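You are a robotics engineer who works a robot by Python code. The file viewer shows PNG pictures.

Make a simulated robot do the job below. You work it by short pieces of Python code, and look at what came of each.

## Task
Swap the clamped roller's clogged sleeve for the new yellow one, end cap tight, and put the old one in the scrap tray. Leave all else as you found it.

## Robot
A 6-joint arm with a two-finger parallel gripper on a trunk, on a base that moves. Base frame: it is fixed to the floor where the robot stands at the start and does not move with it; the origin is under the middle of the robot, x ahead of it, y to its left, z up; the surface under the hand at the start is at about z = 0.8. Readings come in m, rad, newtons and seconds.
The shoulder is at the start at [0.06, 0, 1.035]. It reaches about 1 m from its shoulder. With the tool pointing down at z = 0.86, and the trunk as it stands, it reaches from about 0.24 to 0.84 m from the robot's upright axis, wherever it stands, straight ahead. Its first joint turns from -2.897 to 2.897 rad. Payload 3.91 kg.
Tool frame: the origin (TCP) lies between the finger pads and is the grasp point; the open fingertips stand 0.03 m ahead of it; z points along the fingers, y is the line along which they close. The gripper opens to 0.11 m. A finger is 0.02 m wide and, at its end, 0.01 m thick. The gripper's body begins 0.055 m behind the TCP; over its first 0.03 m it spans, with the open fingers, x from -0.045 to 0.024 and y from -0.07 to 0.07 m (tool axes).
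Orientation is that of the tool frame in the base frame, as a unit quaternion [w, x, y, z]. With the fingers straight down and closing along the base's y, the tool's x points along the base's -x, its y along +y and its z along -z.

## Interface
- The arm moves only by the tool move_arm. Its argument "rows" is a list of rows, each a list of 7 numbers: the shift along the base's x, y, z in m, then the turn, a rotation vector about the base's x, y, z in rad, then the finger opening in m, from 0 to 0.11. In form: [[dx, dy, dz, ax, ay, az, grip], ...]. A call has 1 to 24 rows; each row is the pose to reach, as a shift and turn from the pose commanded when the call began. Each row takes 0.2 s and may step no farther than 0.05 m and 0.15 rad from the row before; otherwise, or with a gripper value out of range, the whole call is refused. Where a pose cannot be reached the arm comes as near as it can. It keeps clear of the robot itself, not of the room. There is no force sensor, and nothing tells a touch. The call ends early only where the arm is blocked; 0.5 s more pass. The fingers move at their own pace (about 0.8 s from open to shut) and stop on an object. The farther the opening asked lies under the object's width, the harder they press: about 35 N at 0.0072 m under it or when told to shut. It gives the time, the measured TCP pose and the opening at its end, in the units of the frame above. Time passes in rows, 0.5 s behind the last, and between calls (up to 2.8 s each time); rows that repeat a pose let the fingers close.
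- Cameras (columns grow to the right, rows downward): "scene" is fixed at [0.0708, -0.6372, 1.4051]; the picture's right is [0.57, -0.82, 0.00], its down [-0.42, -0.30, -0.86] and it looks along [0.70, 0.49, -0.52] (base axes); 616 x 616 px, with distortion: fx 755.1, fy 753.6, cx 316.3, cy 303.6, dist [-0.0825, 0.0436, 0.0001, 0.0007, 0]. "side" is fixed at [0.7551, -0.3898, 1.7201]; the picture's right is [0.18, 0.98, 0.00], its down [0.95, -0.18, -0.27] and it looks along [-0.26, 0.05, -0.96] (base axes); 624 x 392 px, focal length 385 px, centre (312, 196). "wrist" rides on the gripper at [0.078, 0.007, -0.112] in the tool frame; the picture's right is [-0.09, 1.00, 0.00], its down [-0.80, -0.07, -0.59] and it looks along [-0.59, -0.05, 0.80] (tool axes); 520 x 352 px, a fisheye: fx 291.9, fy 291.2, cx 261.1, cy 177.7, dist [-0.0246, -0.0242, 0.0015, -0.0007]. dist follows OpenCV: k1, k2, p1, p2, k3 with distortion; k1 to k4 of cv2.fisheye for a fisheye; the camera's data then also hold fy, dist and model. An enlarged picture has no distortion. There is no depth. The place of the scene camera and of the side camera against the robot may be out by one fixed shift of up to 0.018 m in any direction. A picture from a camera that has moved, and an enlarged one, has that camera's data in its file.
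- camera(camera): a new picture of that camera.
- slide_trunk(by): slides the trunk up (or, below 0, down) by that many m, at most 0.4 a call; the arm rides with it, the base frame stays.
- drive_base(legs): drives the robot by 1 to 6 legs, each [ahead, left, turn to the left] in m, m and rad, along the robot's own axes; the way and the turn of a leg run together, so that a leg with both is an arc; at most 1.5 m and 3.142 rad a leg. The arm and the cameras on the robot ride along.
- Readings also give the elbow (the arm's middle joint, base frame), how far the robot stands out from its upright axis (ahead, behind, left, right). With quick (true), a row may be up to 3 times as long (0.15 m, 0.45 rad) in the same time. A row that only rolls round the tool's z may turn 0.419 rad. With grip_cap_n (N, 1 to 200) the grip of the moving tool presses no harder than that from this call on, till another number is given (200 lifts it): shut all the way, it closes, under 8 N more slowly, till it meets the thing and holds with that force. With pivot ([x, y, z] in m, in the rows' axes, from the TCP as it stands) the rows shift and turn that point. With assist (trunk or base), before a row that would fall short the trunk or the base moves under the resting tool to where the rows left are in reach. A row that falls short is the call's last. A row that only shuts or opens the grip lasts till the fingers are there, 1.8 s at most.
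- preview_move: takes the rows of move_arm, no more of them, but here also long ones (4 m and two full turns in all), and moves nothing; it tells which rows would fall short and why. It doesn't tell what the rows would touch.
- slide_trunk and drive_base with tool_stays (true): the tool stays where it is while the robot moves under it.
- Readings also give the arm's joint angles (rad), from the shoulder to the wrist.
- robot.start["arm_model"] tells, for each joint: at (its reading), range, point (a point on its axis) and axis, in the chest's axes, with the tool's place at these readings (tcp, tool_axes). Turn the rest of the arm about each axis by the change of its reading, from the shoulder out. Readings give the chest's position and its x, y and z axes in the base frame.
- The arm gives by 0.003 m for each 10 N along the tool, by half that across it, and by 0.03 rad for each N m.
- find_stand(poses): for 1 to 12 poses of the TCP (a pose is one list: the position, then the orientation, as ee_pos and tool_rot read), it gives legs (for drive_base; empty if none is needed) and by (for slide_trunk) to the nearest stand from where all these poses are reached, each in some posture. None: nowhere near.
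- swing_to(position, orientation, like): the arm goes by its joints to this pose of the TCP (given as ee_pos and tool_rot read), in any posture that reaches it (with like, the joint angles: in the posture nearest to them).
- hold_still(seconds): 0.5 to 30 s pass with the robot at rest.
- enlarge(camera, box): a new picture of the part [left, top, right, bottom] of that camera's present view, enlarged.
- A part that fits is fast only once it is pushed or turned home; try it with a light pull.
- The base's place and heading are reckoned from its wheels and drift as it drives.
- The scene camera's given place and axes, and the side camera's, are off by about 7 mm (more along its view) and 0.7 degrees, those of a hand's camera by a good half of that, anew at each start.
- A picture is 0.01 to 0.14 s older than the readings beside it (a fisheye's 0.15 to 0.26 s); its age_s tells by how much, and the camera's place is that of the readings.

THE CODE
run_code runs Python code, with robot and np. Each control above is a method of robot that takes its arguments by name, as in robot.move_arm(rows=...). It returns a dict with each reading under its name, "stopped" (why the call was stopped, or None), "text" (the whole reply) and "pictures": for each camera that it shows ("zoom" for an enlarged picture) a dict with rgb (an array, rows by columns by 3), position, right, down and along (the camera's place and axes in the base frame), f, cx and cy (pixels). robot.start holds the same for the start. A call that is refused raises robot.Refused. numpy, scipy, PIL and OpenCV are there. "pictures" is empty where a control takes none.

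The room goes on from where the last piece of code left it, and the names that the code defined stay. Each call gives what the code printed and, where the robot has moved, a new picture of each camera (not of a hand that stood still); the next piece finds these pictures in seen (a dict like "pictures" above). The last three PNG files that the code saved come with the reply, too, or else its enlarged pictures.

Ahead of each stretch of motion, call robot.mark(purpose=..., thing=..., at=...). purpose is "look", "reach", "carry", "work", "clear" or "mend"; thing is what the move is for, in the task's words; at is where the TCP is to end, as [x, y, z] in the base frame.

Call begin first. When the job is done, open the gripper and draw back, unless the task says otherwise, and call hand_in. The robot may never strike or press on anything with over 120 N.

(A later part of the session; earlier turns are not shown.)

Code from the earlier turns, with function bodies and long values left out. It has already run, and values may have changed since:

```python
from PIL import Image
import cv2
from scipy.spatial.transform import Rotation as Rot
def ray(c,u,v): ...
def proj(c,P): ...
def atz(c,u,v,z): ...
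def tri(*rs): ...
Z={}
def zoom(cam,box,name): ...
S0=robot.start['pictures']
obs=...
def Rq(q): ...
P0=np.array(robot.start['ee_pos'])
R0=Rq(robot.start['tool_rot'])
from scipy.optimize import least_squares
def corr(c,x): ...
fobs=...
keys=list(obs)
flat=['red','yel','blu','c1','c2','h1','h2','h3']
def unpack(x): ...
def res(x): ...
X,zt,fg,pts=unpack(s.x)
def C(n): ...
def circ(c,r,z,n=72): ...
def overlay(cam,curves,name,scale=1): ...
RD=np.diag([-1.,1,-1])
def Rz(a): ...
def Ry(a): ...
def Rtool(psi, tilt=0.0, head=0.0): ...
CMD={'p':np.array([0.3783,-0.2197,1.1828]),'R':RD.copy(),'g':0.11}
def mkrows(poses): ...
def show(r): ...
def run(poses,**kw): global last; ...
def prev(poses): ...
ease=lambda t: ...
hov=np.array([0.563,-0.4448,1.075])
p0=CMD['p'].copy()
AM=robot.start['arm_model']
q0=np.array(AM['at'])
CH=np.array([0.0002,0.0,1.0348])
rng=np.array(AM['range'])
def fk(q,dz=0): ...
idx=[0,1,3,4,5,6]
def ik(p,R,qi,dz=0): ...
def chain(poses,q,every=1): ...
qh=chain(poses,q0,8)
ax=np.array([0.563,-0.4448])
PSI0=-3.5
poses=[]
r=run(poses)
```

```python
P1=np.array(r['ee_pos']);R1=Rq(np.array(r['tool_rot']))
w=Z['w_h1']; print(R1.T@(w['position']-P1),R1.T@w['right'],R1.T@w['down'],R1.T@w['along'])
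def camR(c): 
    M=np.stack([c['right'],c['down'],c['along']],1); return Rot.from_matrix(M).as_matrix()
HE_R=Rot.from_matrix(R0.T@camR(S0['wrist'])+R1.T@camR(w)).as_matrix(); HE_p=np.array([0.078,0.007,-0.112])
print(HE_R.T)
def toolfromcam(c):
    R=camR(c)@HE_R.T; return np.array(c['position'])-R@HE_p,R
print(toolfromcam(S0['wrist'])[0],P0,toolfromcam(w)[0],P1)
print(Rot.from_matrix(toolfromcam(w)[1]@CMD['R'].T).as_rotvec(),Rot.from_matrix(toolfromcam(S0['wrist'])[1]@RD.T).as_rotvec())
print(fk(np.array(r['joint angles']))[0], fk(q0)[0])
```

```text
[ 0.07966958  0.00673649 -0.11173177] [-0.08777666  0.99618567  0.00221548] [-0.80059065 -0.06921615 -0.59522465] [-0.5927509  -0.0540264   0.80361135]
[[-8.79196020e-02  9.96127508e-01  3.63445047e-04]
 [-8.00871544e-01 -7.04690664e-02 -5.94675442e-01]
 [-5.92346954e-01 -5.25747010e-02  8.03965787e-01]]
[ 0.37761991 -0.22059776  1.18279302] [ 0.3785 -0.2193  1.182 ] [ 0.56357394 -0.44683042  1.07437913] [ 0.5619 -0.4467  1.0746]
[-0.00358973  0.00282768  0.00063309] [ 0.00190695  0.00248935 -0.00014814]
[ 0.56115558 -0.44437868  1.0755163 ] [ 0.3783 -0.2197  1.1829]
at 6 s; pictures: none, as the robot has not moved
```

```python
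POSE={}  # id -> list of (p,R,sp,sr) measurements
def addpose(i,r,cam,cmd=None):
    cmd=cmd or CMD
    q=np.array(r['tool_rot']);
    POSE[i]=[(np.array(r['ee_pos']),Rq(q),0.0008,0.0025),toolfromcam(cam)+(0.0008,0.002),(cmd['p'].copy(),cmd['R'].copy(),0.0012,0.004)]
addpose(0,robot.start,S0['wrist'],{'p':np.array([0.3783,-0.2197,1.1828]),'R':RD}); addpose(1,r,Z['w_h1'])
poseof={n:0 for n in ['w_a','w_yel','w_fl','w_fr','s_fin','d_fin']}; poseof.update({n:1 for n in['w_h1','w_h1card','w_h1jar','s_h1','d_h1']})
WID={0:0.1098,1:0.055}
obs['red']+=[('w_h1card',395,320)];obs['yel']+=[('w_h1card',357,351)];obs['blu']+=[('w_h1card',321.5,379.5)]
obs['c1']+=[('w_h1card',480,326)];obs['h1']+=[('w_h1card',282,238)];obs['h2']+=[('w_h1card',244.5,275)];obs['h3']+=[('w_h1card',210,309)]
obs['lab1']+=[('w_h1card',314,128)];obs['lab2']+=[('w_h1card',357.5,162)]
obs['grn']+=[('w_h1jar',456,327)]
obs['cap']+=[('w_h1',243,167.5),('s_h1',313,398),('d_h1',303,162)]
obs['bolt']=[('d_clamp',278.5,261),('w_h1jar',460.5,57),('s_cap',571,551),('s_h1',546,522)]
obs['bolt2']=[('d_clamp',350,227),('w_h1jar',406.5,141)]
fobs+=[('w_h1',1,-1,84,191),('w_h1',-1,-1,105,283),('w_h1',1,1,414,164),('w_h1',-1,1,411,262),('s_h1',-1,-1,200,212),('s_h1',1,-1,277,180)]
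def BA():
    global X,zt,fg,PT,TP,HEc,keys
    keys=list(obs); ids=list(POSE); n0=25+6*len(ids)
    def un(x):
        X={'scene':x[0:6].copy(),'side':x[6:12].copy()}
        X['scene'][:3]+=x[18:21];X['side'][:3]+=x[18:21]
        HEc=(HE_p+x[12:15],Rot.from_rotvec(x[15:18]).as_matrix()@HE_R)
        TP={i:(POSE[i][0][0]+x[25+6*j:28+6*j],Rot.from_rotvec(x[28+6*j:31+6*j]).as_matrix()@POSE[i][0][1]) for j,i in enumerate(ids)}
        return X,x[21],x[22:25],x[n0:].reshape(-1,3),TP,HEc
    def cam(n,X,TP,HEc):
        if n[0]=='w': return wcam(Z[n],*TP[poseof[n]],HEc)
        return corr(Z[n],X['scene' if n[0]=='s' else 'side'])
    def res(x):
        X,zt,fg,pts,TP,HEc=un(x); r=[]; cs={}
        def g(n):
            if n not in cs: cs[n]=cam(n,X,TP,HEc)
            return cs[n]
        for k,p in zip(keys,pts):
            for n,u,v in obs[k]: r+=list((proj(g(n),p)[0]-[u,v])/1.2)
            if k in flat: r.append((p[2]-zt)/0.0003)
        for n,sx,sy,u,v in fobs:
            p,R=TP[poseof[n]]; r+=list((proj(g(n),p+R@((fg+[0,WID[poseof[n]]/2,0])*[sx,sy,1]))[0]-[u,v])/3)
        for i in ids:
            for p,R,sp,sr in POSE[i]: r+=list((TP[i][0]-p)/sp)+list(Rot.from_matrix(TP[i][1]@R.T).as_rotvec()/sr)
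        r+=list(x[0:3]/0.005)+list(x[3:6]/0.008)+list(x[6:9]/0.005)+list(x[9:12]/0.008)+list(x[12:15]/0.003)+list(x[15:18]/0.005)+list(x[18:21]/0.01)
        r+=[(zt-0.802)/0.01]+list((fg-[0.01,0.001,0.03])/[0.0005,0.002,0.0007])
        return np.array(r)
    x0=np.concatenate([np.zeros(21),[0.8,0.01,0.001,0.03],np.zeros(6*len(ids))]+[tri(*[ray(Z[n],u,v) for n,u,v in obs[k]])[0] for k in keys])
    s=least_squares(res,x0,x_scale=0.01,loss='soft_l1',f_scale=2); X,zt,fg,pts,TP,HEc=un(s.x); PT=dict(zip(keys,pts))
    print('cost',s.cost,len(s.fun),'zt',zt,'fg',fg,'HE',s.x[12:18].round(4)); print({k:v.round(4) for k,v in X.items()})
    for i in ids: print('pose',i,TP[i][0].round(4),'vs cmd',((TP[i][0]-POSE[i][2][0])*1000).round(1),Rot.from_matrix(TP[i][1]@POSE[i][2][1].T).as_rotvec().round(4))
    print('big res',[(i,round(v,1)) for i,v in enumerate(s.fun) if abs(v)>2.2])
def wcam(c,p,R,he=None):
    he=he or HEc; d=dict(c); M=R@he[1]; d['position']=p+R@he[0]; d['right'],d['down'],d['along']=M[:,0],M[:,1],M[:,2]; return d
def C(n):
    if n[0]=='w': return wcam(Z[n],*TP[poseof[n]])
    return corr(Z[n],X['scene' if n[0]=='s' else 'side'])
BA()
for k in PT: print(k,PT[k].round(4))
print('cap - tcp',PT['cap']-TP[1][0])
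```

```text
cost 293.96706628197944 205 zt 0.8015181732565579 fg [0.00968306 0.00097664 0.029838  ] HE [-0.0042  0.001   0.0033 -0.0023  0.0015 -0.0028]
{'scene': array([-0.0072, -0.008 ,  0.0008, -0.0073, -0.0003, -0.0019]), 'side': array([-0.007 , -0.0083, -0.0009,  0.0064,  0.0112,  0.003 ])}
pose 0 [ 0.3782 -0.2199  1.1827] vs cmd [-0.1 -0.2 -0.1] [0.0009 0.0017 0.    ]
pose 1 [ 0.5627 -0.4464  1.0744] vs cmd [-0.3 -1.6 -0.6] [-0.0045  0.0023  0.0005]
big res [(106, np.float64(2.3)), (108, np.float64(-27.9)), (109, np.float64(113.5))]
red [ 0.4984 -0.0932  0.8015]
yel [ 0.4877 -0.038   0.8015]
blu [0.4777 0.0173 0.8016]
c1 [ 0.4616 -0.1509  0.8014]
c2 [0.4227 0.0581 0.8015]
h1 [ 0.5929 -0.0755  0.8015]
h2 [ 0.5826 -0.0202  0.8015]
h3 [0.5722 0.0349 0.8015]
grn [ 0.6222 -0.3342  0.854 ]
cap [ 0.5617 -0.4437  1.0148]
ytop [0.5273 0.1861 0.9481]
lab1 [ 0.6407 -0.1682  0.8034]
lab2 [ 0.6118 -0.1754  0.8037]
bolt [ 0.7541 -0.4279  0.8081]
bolt2 [ 0.7387 -0.3653  0.8064]
cap - tcp [-0.00104395  0.00270103 -0.05955886]
at 6 s; pictures: none, as the robot has not moved
```

```python
obs['bolt']=obs['bolt'][:3]
BA()
for k in PT: print(k,PT[k].round(4))
print('cap - tcp',PT['cap']-TP[1][0])
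cap=PT['cap'].copy()
cur=[circ(cap,0.014,cap[2]),circ(cap,0.015,cap[2]-0.016),circ(cap,0.024,cap[2]-0.016),circ(cap,0.024,cap[2]-0.020),circ(cap,0.027,cap[2]-0.020),circ(cap,0.027,cap[2]-0.170)]
overlay(C('w_h1'),cur,'o1');overlay(C('s_h1'),cur,'o2');overlay(C('s_foot'),cur,'o3')
```

```text
cost 14.938557584590377 203 zt 0.8017995448702807 fg [0.0096813  0.00094958 0.0298338 ] HE [-0.0042  0.001   0.0035 -0.0021  0.0012 -0.0026]
{'scene': array([-0.0076, -0.0077,  0.0007, -0.0074, -0.0007, -0.0026]), 'side': array([-0.0071, -0.008 , -0.001 ,  0.0061,  0.011 ,  0.0033])}
pose 0 [ 0.3782 -0.2199  1.1827] vs cmd [-0.1 -0.2 -0.1] [ 0.0009  0.0017 -0.    ]
pose 1 [ 0.5627 -0.4464  1.0744] vs cmd [-0.3 -1.6 -0.6] [-0.0045  0.0023  0.0005]
big res []
red [ 0.4985 -0.0934  0.8018]
yel [ 0.4877 -0.0382  0.8018]
blu [0.4778 0.017  0.8019]
c1 [ 0.4617 -0.1511  0.8017]
c2 [0.4229 0.0577 0.8018]
h1 [ 0.5929 -0.0757  0.8018]
h2 [ 0.5827 -0.0205  0.8018]
h3 [0.5723 0.0346 0.8018]
grn [ 0.6222 -0.3343  0.8542]
cap [ 0.5617 -0.4437  1.0148]
ytop [0.5273 0.1857 0.9483]
lab1 [ 0.6407 -0.1684  0.8036]
lab2 [ 0.6118 -0.1756  0.8039]
bolt [ 0.7542 -0.4276  0.8073]
bolt2 [ 0.7387 -0.3653  0.8062]
cap - tcp [-0.0010524   0.00269724 -0.05954732]
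at 6 s; pictures: o1.png, o2.png, o3.png
```

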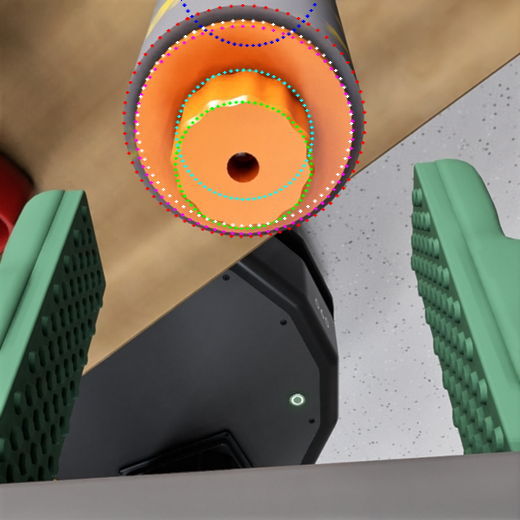

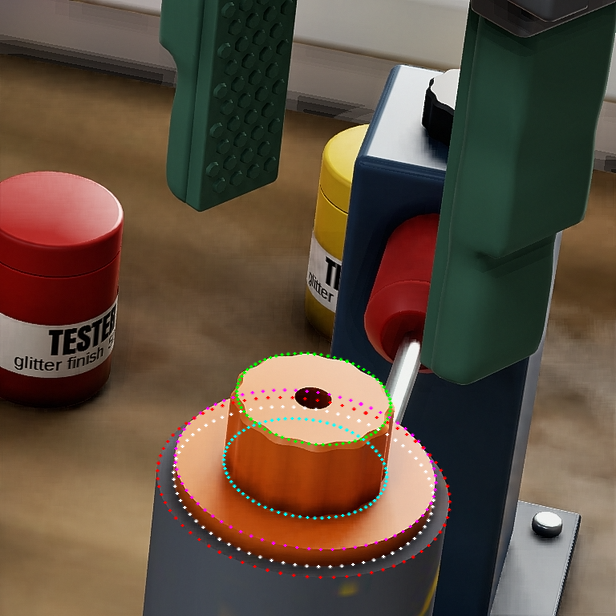

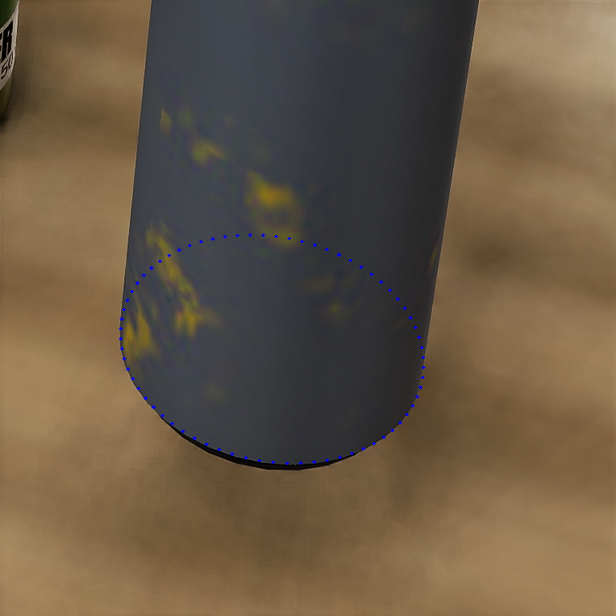

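```python
AX=np.array([0.5617,-0.4437]); OFF=np.array([0.0002,0.0010])
g1=np.r_[AX+OFF,1.0312]; p0=CMD['p'].copy()
poses=[]
for i in range(1,6):
    t=i/5; p=p0+(g1-p0)*ease(t); p[:2]=p0[:2]+(g1-p0)[:2]*min(1,t*2.5)
    poses.append((p,Rtool(PSI0),0.055-0.011*t))
poses.append((g1,Rtool(PSI0),0.0))
robot.mark(purpose='reach',thing='end cap',at=list(g1))
r=run(poses)
zoom('wrist',[180,70,340,230],'w_g1'); zoom('scene',[400,330,500,430],'s_g1')
print(r['text'])
```

```text
t 8.2 stopped None pos [ 0.5606 -0.443   1.0311] err mm [-1.3 -0.3 -0.1] rot err [-0.0023 -0.0016 -0.0015] w 0.0287 q [0.625, 0.923, 0.0, 0.78, -0.002, 1.435, 2.875] trunk [-0.45, 0.09]
time: 8.2
ee_pos: [0.5606, -0.443, 1.0311]
tool_rot: [0.001, 0.984, -0.179, 0.001]
width: 0.0287
joint angles: [0.625, 0.923, 0.0, 0.78, -0.002, 1.435, 2.875]
elbow: [0.3156, -0.1848, 1.332]
joints allow a turn about the tool's z of: [0.0, -5.76]
trunk travel left (down, up): [-0.45, 0.09]
robot x, y, heading: [0.0002, -0.0014, 0.003]
stands out: [0.659, 0.28, 0.28, 0.504]
chest position: [0.0014, -0.0026, 1.0348]
chest axes: [[1.0, -0.0001, -0.0014], [0.0001, 1.0, 0.0017], [0.0014, -0.0017, 1.0]]
at 8 s; pictures: scene, wrist, side, w_g1.png, s_g1.png
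```

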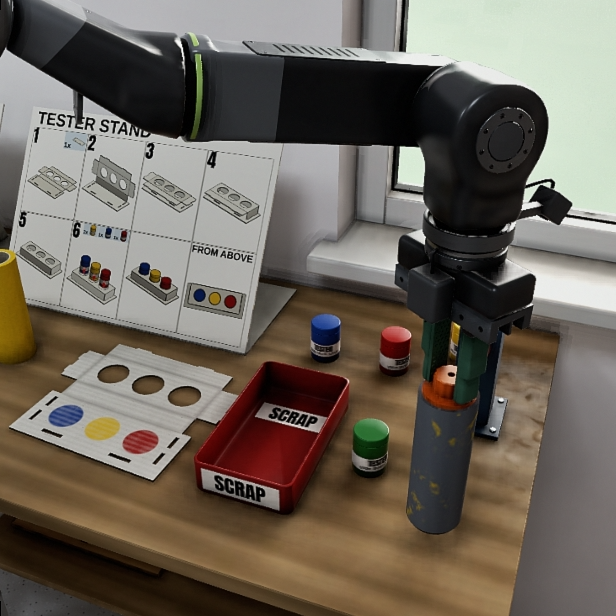

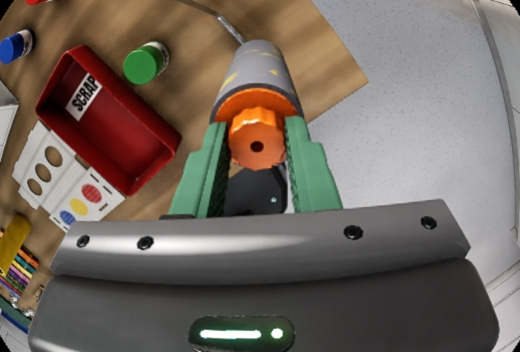

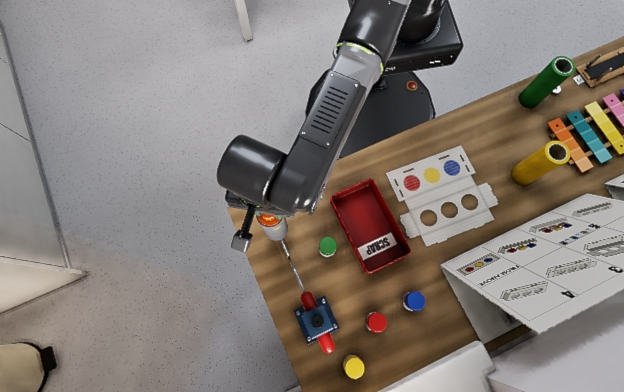

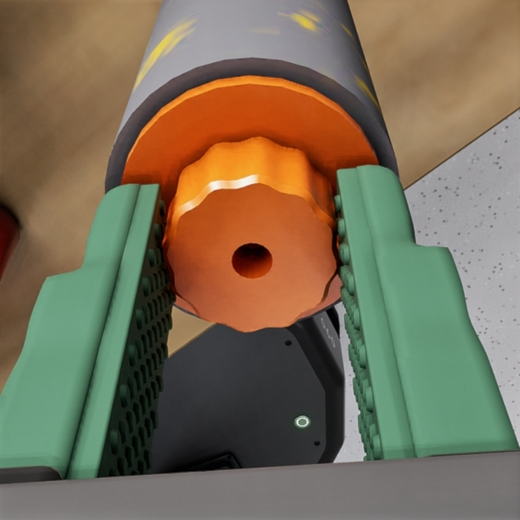

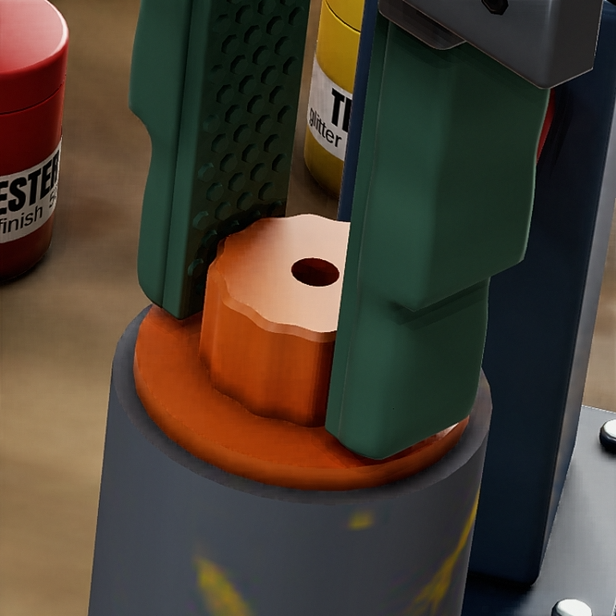

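```python
def tcam(n): return wcam(Z[n],np.zeros(3),np.eye(3))
print('cap in tool',atz(tcam('w_g1'),252,260.5,0.0163))
print('cap from scene',atz(C('s_g1'),315.5,272,1.0148))
print(toolfromcam(Z['w_g1'])[0])
for u,v in[(160,184),(336.5,168)]: print(atz(tcam('w_g1'),u,v,0.03))
```

```text
cap in tool [1.11282786e-03 7.04035909e-05 1.63000000e-02]
cap from scene [ 0.56156303 -0.44385918  1.0148    ]
[ 0.56241808 -0.44324096  1.03102563]
[ 0.00962329 -0.01517224  0.03      ]
[0.00996924 0.01522645 0.03      ]
at 8 s; pictures: none, as the robot has not moved
```

```python
def turn(psi_a,psi_b,p_b,g=0.0,step=0.28):
    p0=CMD['p'].copy(); p_b=np.array(p_b)
    n=int(np.ceil(abs(psi_b-psi_a)/step))+1
    w=np.ones(n); w[0]=w[-1]=0.5; ts=np.cumsum(w)/w.sum()
    return [(p0+(p_b-p0)*t,Rtool(psi_a+(psi_b-psi_a)*t),g) for t in ts]
tgt=CMD['p']+[0.0004,-0.0002,0.001]
robot.mark(purpose='work',thing='end cap',at=list(tgt))
try: r=run(turn(PSI0,-0.35,tgt))
except robot.Refused as e:
    print('refused',e); r=run(turn(PSI0,-0.35,tgt,step=0.145))
zoom('wrist',[180,70,340,230],'w_t1'); zoom('scene',[400,330,500,430],'s_t1')
```

```text
t 11.1 stopped None pos [ 0.5635 -0.4444  1.0309] err mm [ 1.2 -1.5 -1.3] rot err [ 0.0032 -0.0046  0.0023] w 0.0287 q [0.627, 0.925, 0.0, 0.771, 0.003, 1.44, -0.278] trunk [-0.45, 0.09]
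at 11 s; pictures: scene, wrist, side, w_t1.png, s_t1.png
```

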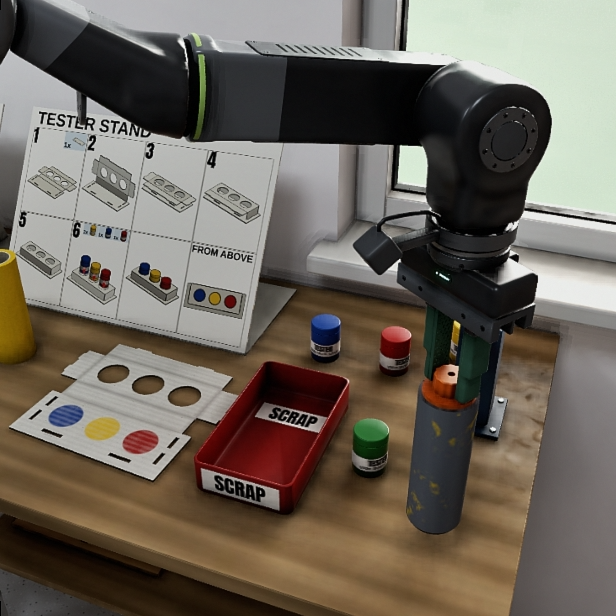

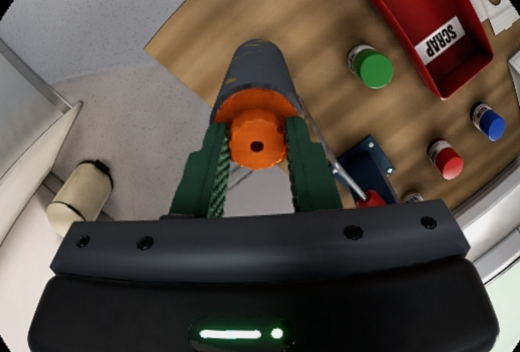

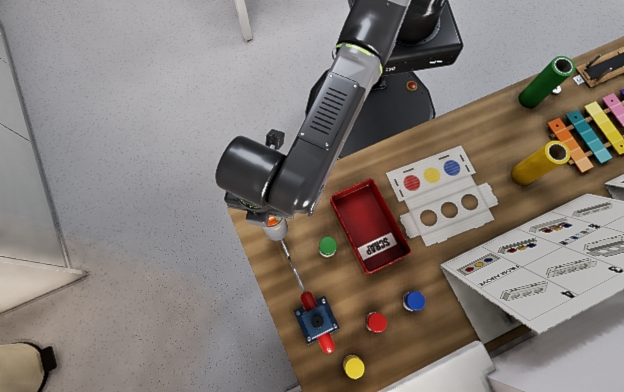

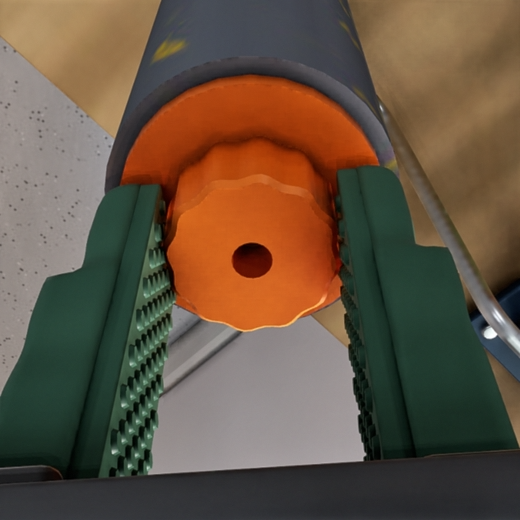

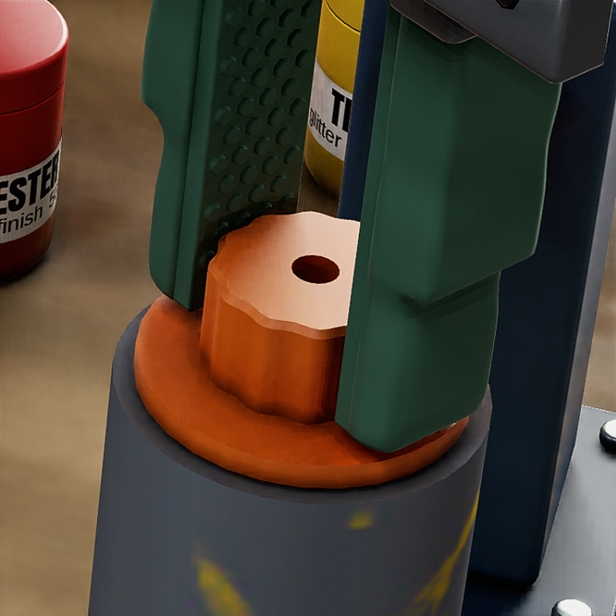

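```python
def turn2(psi_a,psi_b,z_b,ex,c,g=0.0,step=0.28):
    # turn about the vertical axis c (commanded frame); the cap sits ex along the tool's x
    p0=CMD['p'].copy()
    n=int(np.ceil(abs(psi_b-psi_a)/step))+1
    w=np.ones(n); w[0]=w[-1]=0.5; ts=np.cumsum(w)/w.sum(); out=[]
    f=lambda a: np.r_[c,0]-ex*Rtool(a)[:,0]
    d0=p0-f(psi_a); d0[2]=0
    for t in ts:
        a=psi_a+(psi_b-psi_a)*t; p=f(a)+d0*max(0,1-3*t); p[2]=p0[2]+(z_b-p0[2])*t
        out.append((p,Rtool(a),g))
    return out
ps=turn2(-0.35,2.22,1.0342,0.001,AX+OFF)
robot.mark(purpose='work',thing='end cap',at=list(ps[-1][0]))
try: r=run(ps)
except robot.Refused as e:
    print('refused',e); r=run(turn2(-0.35,2.22,1.0342,0.001,AX+OFF,step=0.145))
zoom('wrist',[180,70,340,230],'w_t2'); zoom('scene',[400,330,500,430],'s_t2')
```

```text
t 13.6 stopped None pos [ 0.5624 -0.4418  1.0328] err mm [ 1.1  0.1 -1.4] rot err [ 0.0018  0.0036 -0.0003] w 0.0287 q [0.625, 0.923, 0.0, 0.775, -0.002, 1.443, -2.841] trunk [-0.45, 0.09]
at 14 s; pictures: scene, wrist, side, w_t2.png, s_t2.png
```

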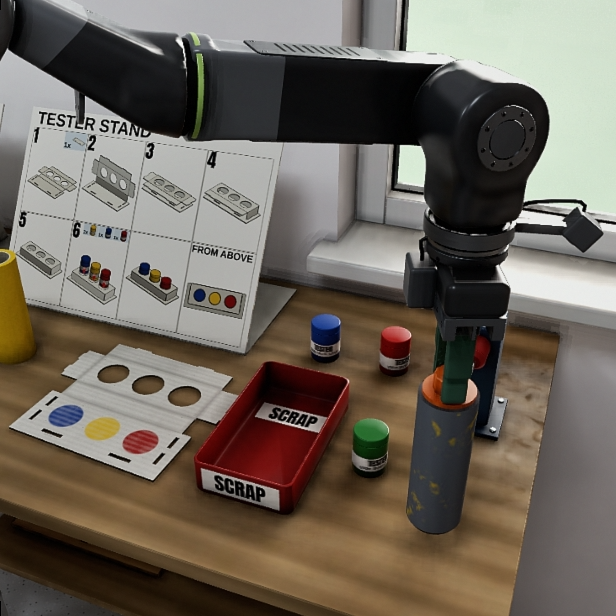

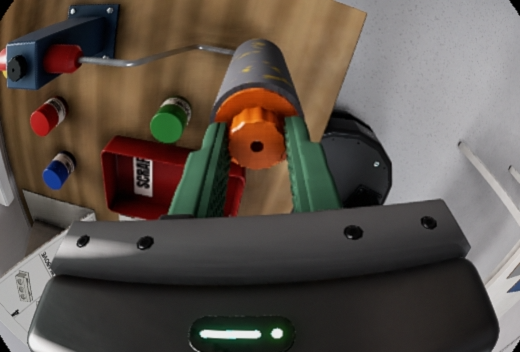

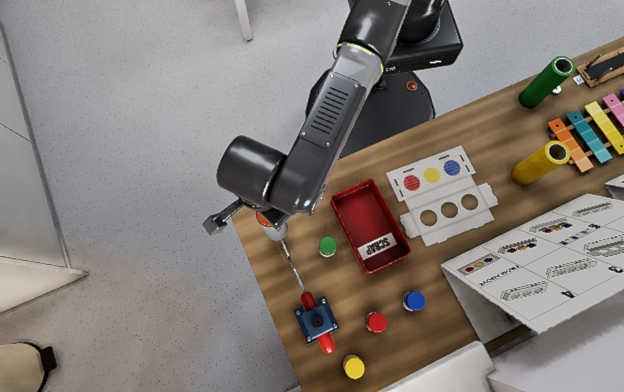

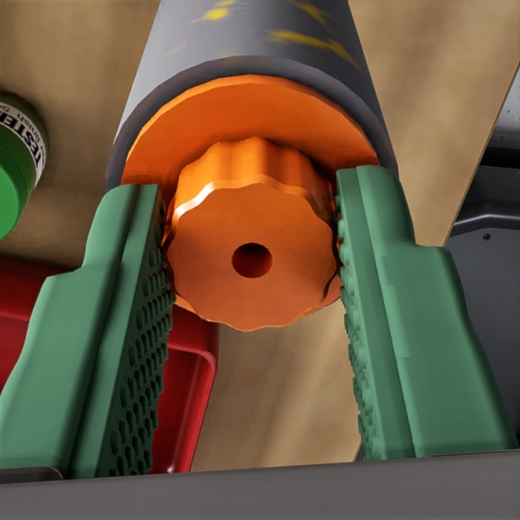

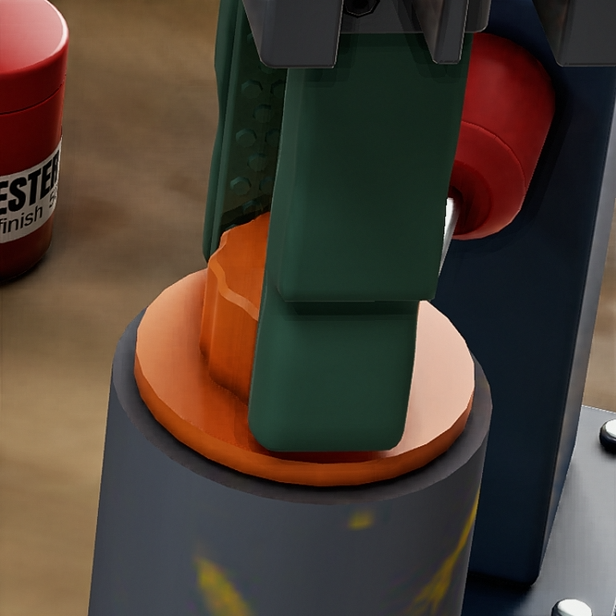

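```python
def rectify(cam,c,half,n=400,ex=(1,0,0),ey=(0,1,0)):
    g=np.linspace(-half,half,n); a,b=np.meshgrid(g,g)
    P=np.array(c)+a.reshape(-1,1)*np.array(ex)+b.reshape(-1,1)*np.array(ey)
    q=proj(cam,P).reshape(n,n,2).astype(np.float32)
    return cv2.remap(cam['rgb'],q[...,0],q[...,1],cv2.INTER_CUBIC)
ims=[rectify(tcam(n),[0.0011,0,0.0163+0.0005],0.018,ex=(0,1,0),ey=(-1,0,0)) for n in['w_g1','w_t1','w_t2']]
Image.fromarray(np.hstack(ims)).save('o1.png')
ims=[cv2.resize(Z[n]['rgb'][400:520,180:460],None,fx=3,fy=3,interpolation=cv2.INTER_CUBIC) for n in['s_g1','s_t1','s_t2']]
Image.fromarray(np.vstack(ims)).save('o2.png')
for n in['s_g1','s_t1','s_t2']:
    im=Z[n]['rgb'].astype(float); o=(im[...,0]-im[...,2])[:,270:330].mean(1); seg=o[475:500]; h=(seg[:3].mean()+seg[-3:].mean())/2
    i=np.where(seg<h)[0][0]; print(n,475+i-1+(seg[i-1]-h)/(seg[i-1]-seg[i]))
print(proj(C('s_g1'),[[0.54,-0.452,0.995],[0.54,-0.452,0.996]]))
```

```text
s_g1 485.83599149388624
s_t1 484.3736211031175
s_t2 482.8246846846847
[[285.64953815 482.49648716]
 [286.34190737 476.90116108]]
at 14 s; pictures: o1.png, o2.png
```

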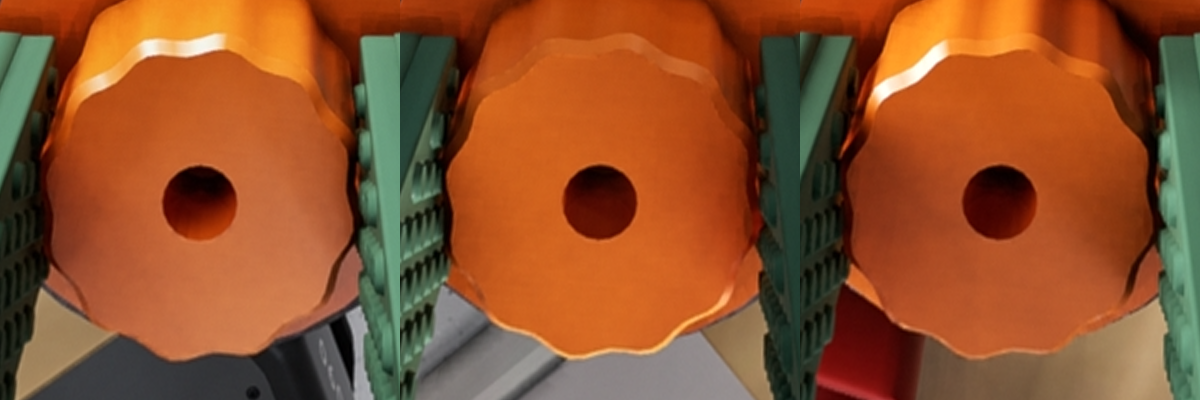

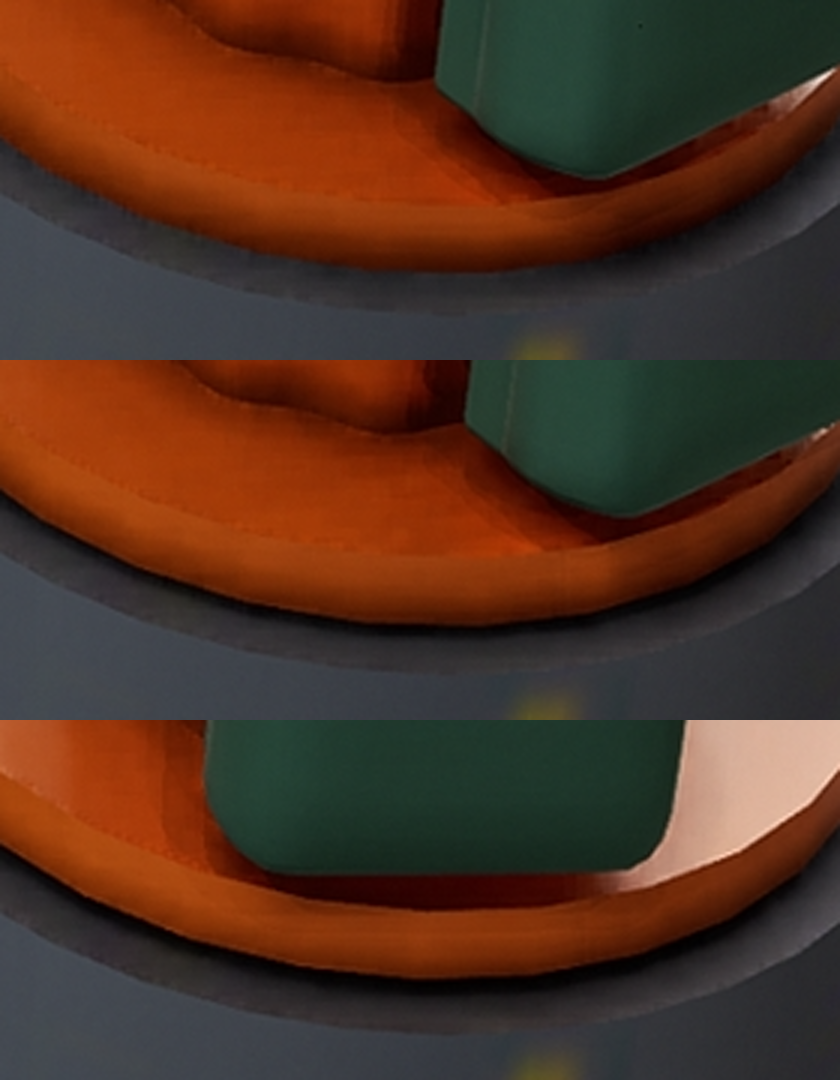

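```python
p=CMD['p']+[0,0,0.003]
robot.mark(purpose='work',thing='end cap',at=list(p))
r=run([(p,CMD['R'],0.0)])
zoom('scene',[400,330,500,430],'s_t3')
def edge(n,lo=430,hi=500):
    im=Z[n]['rgb'].astype(float); o=(im[...,0]-im[...,2])[:,270:330].mean(1)
    return max(i for i in range(lo,hi) if o[i]>25)
print([edge(n) for n in['s_g1','s_t1','s_t2','s_t3']])
```

```text
t 13.9 stopped None pos [ 0.5624 -0.4418  1.0328] err mm [ 1.1  0.1 -4.4] rot err [-0.      0.0045 -0.0003] w 0.0287 q [0.625, 0.922, 0.0, 0.777, -0.002, 1.443, -2.845] trunk [-0.45, 0.09]
[489, 487, 485, 485]
at 14 s; pictures: scene, wrist, side, s_t3.png
```

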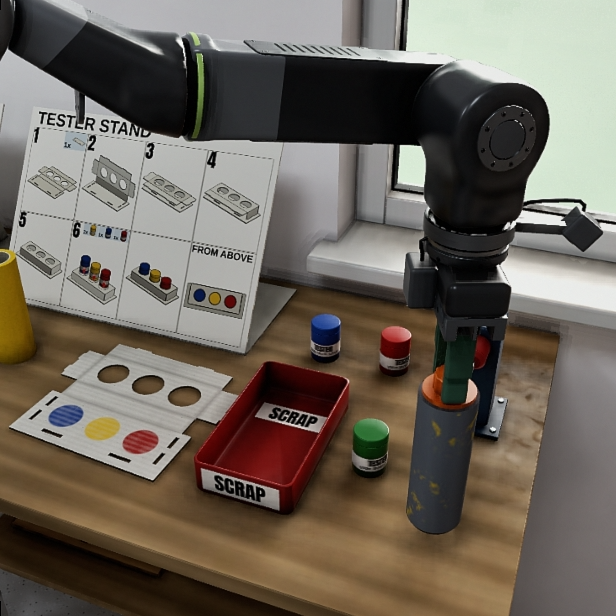

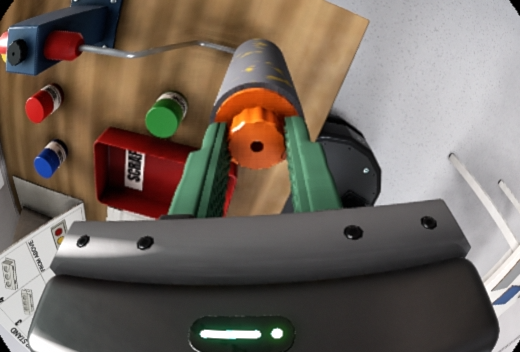

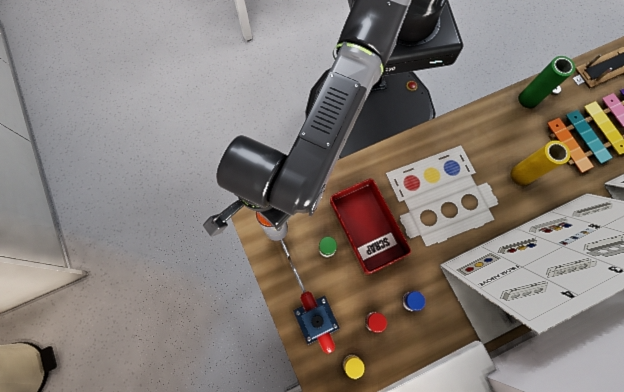

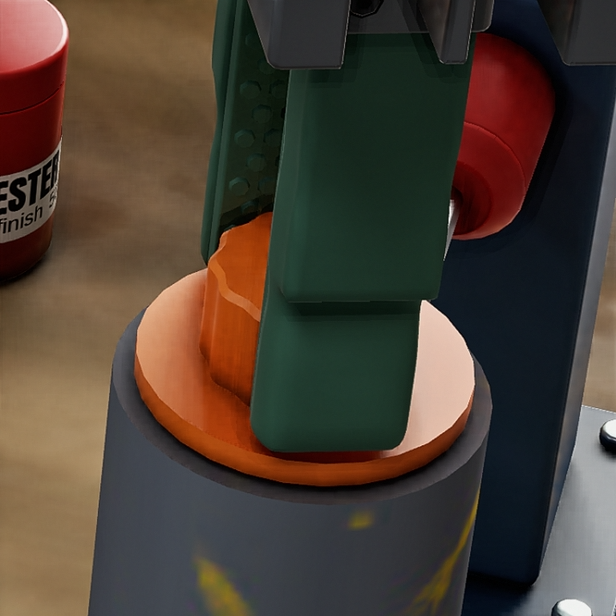

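```python
r=robot.camera(camera='scene'); print(r['text'])
zoom('scene',[400,330,500,430],'s_t4'); print(edge('s_t4'), Z['s_t4']['age_s'])
```

```text
taken
485 0.1
at 14 s; pictures: s_t4.png
```

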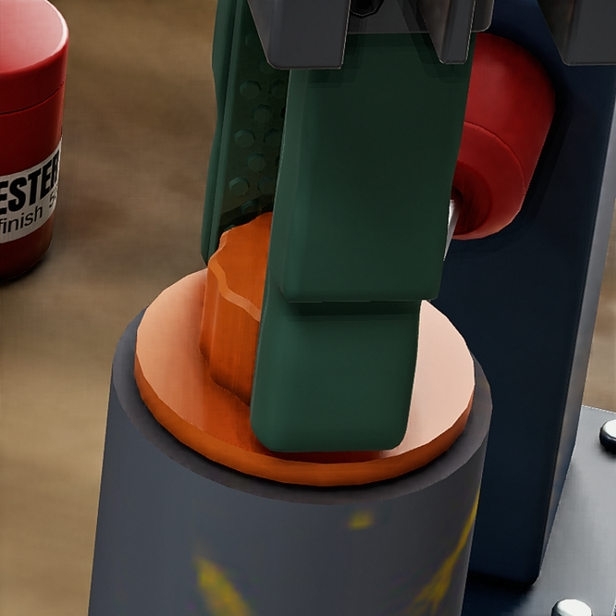

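```python
r=robot.hold_still(seconds=0.5); show(r)
zoom('scene',[400,330,500,430],'s_t4'); print(edge('s_t4'))
```

```text
t 14.4 stopped None pos [ 0.5624 -0.4418  1.0328] err mm [ 1.1  0.1 -4.4] rot err [-0.      0.0045 -0.0003] w 0.0287 q [0.625, 0.922, 0.0, 0.777, -0.002, 1.443, -2.845] trunk [-0.45, 0.09]
484
at 14 s; pictures: scene, wrist, side, s_t4.png
```

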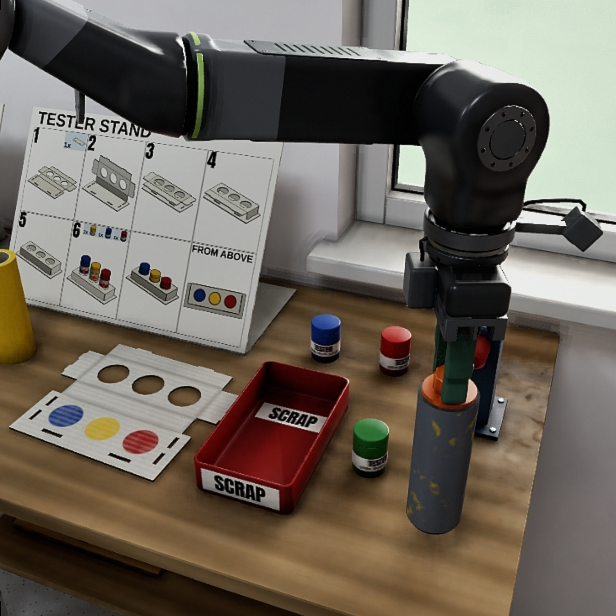

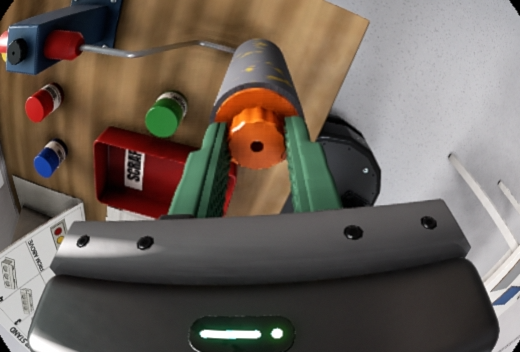

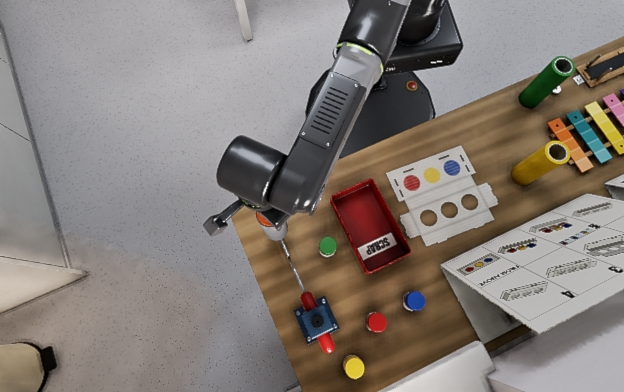

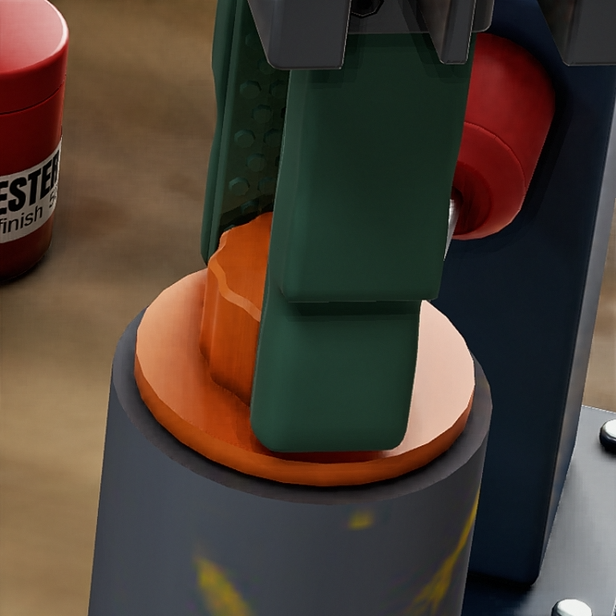

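```python
pc=np.r_[AX+OFF,1.0324]
robot.mark(purpose='work',thing='end cap',at=list(pc))
pa=CMD['p'].copy(); pa[2]=1.0326
run([(pa,CMD['R'],0.0),(pa,CMD['R'],0.042)])
ps=turn(2.22,PSI0,pc,g=0.042,step=0.39)
ps.append((pc,Rtool(PSI0),0.0))
r=run(ps)
zoom('wrist',[180,70,340,230],'w_g2'); zoom('scene',[400,330,500,430],'s_g2'); print(edge('s_g2'))
```

```text
t 15.4 stopped None pos [ 0.5612 -0.4423  1.0312] err mm [-0.1 -0.4 -1.4] rot err [-0.      0.0045  0.0015] w 0.0417 q [0.625, 0.925, 0.0, 0.773, -0.002, 1.445, -2.847] trunk [-0.45, 0.09]
t 20.0 stopped None pos [ 0.5613 -0.4442  1.0316] err mm [-0.6 -1.5 -0.8] rot err [ 0.0023  0.0016 -0.0015] w 0.0286 q [0.625, 0.925, 0.0, 0.77, 0.0, 1.449, 2.876] trunk [-0.45, 0.09]
485
at 20 s; pictures: scene, wrist, side, w_g2.png, s_g2.png
```

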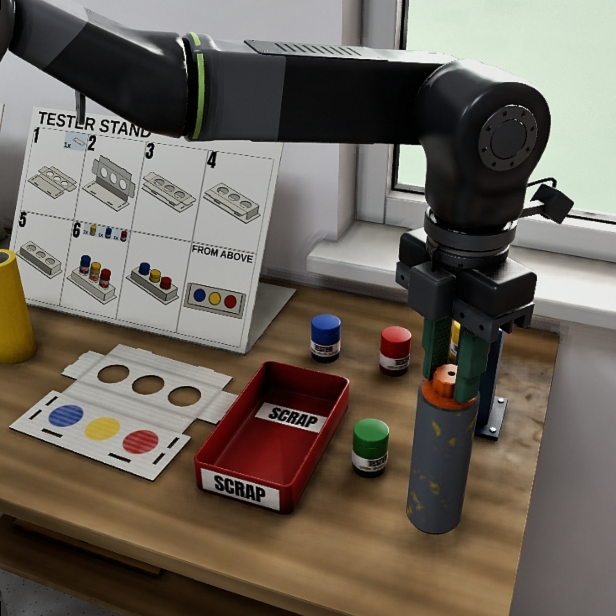

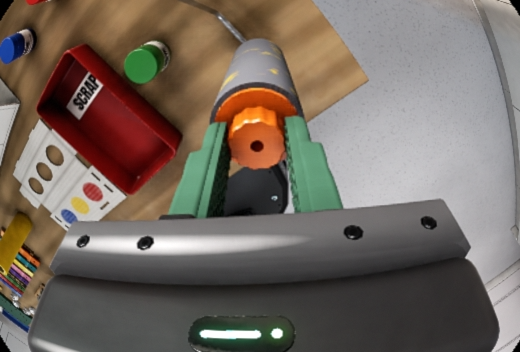

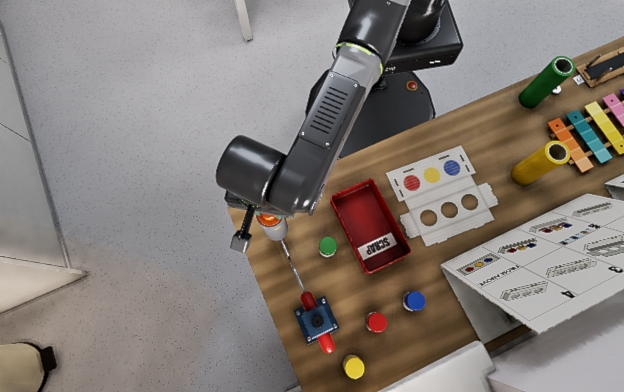

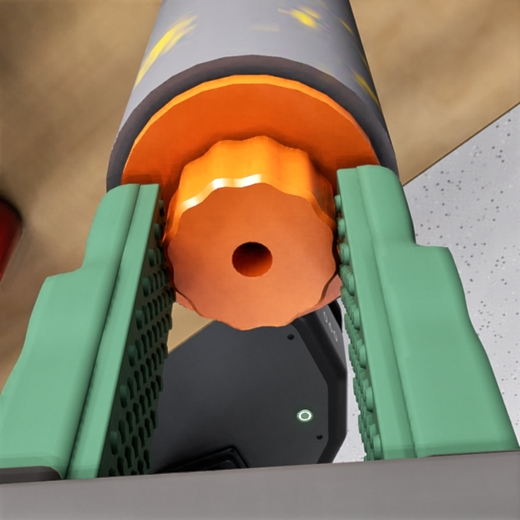

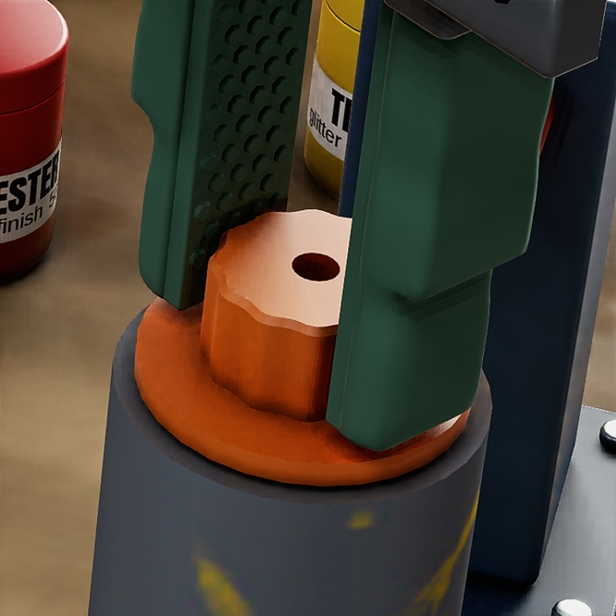

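```python
CC=np.array([0.5627,-0.4430])
ps=turn2(PSI0,0.25,1.0365,0.001,CC)
robot.mark(purpose='work',thing='end cap',at=list(ps[-1][0]))
r=run(ps)
r=robot.hold_still(seconds=0.5); show(r)
zoom('wrist',[180,70,340,230],'w_t5'); zoom('scene',[400,330,500,430],'s_t5'); print(edge('s_t5'))
```

```text
t 23.4 stopped None pos [ 0.5632 -0.4443  1.0338] err mm [-0.5 -1.5 -2.7] rot err [-0.0015 -0.0042  0.0027] w 0.0286 q [0.625, 0.92, 0.0, 0.775, 0.002, 1.44, -0.876] trunk [-0.45, 0.09]
t 23.9 stopped None pos [ 0.5632 -0.4443  1.0338] err mm [-0.5 -1.5 -2.7] rot err [-0.0015 -0.0042  0.0027] w 0.0286 q [0.625, 0.92, 0.0, 0.777, 0.002, 1.438, -0.878] trunk [-0.45, 0.09]
481
at 24 s; pictures: scene, wrist, side, w_t5.png, s_t5.png
```

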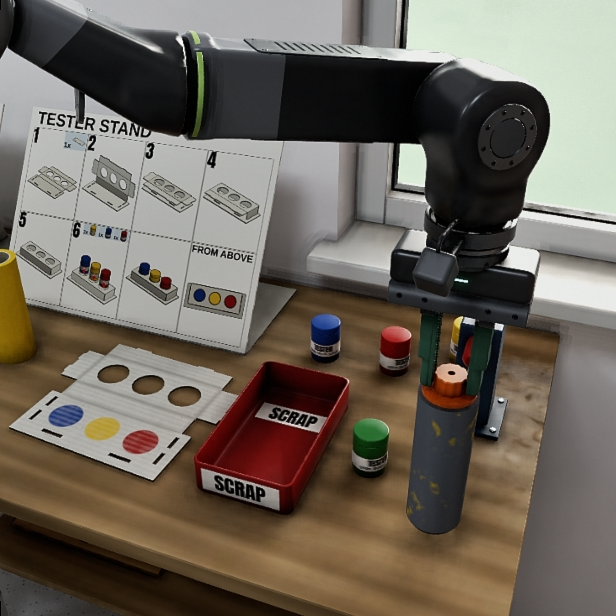

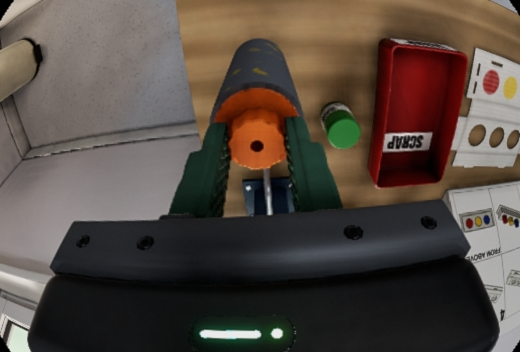

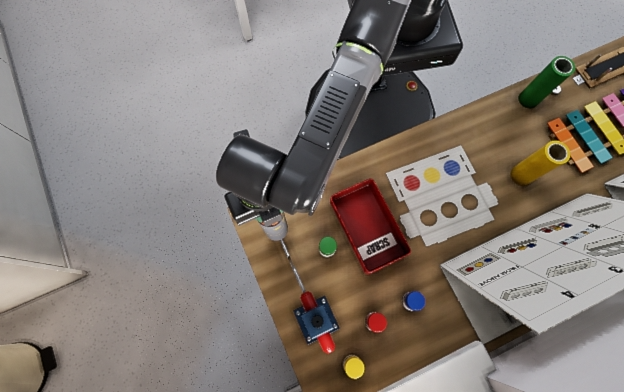

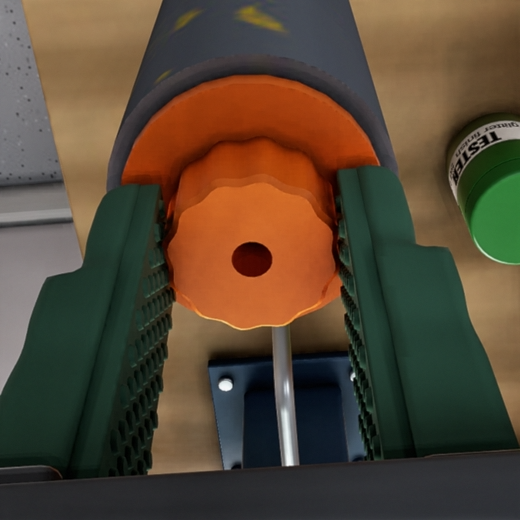

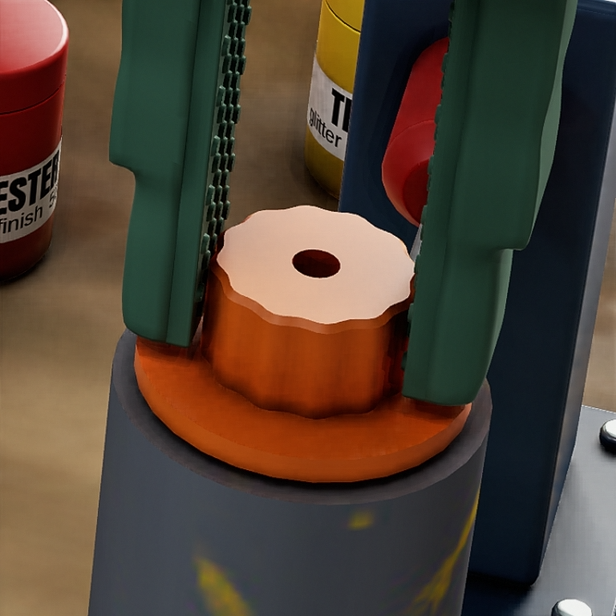

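```python
ps=turn2(0.25,2.22,1.037,0.001,CC)
robot.mark(purpose='work',thing='end cap',at=list(ps[-1][0]))
r=run(ps)
zoom('scene',[400,330,500,430],'s_t6'); print(edge('s_t6'))
```

```text
t 26.0 stopped None pos [ 0.5611 -0.442   1.0339] err mm [-1.   0.2 -3.1] rot err [0.0045 0.0045 0.0032] w 0.0286 q [0.625, 0.925, 0.0, 0.768, 0.002, 1.45, -2.848] trunk [-0.45, 0.09]
480
at 26 s; pictures: scene, wrist, side, s_t6.png
```

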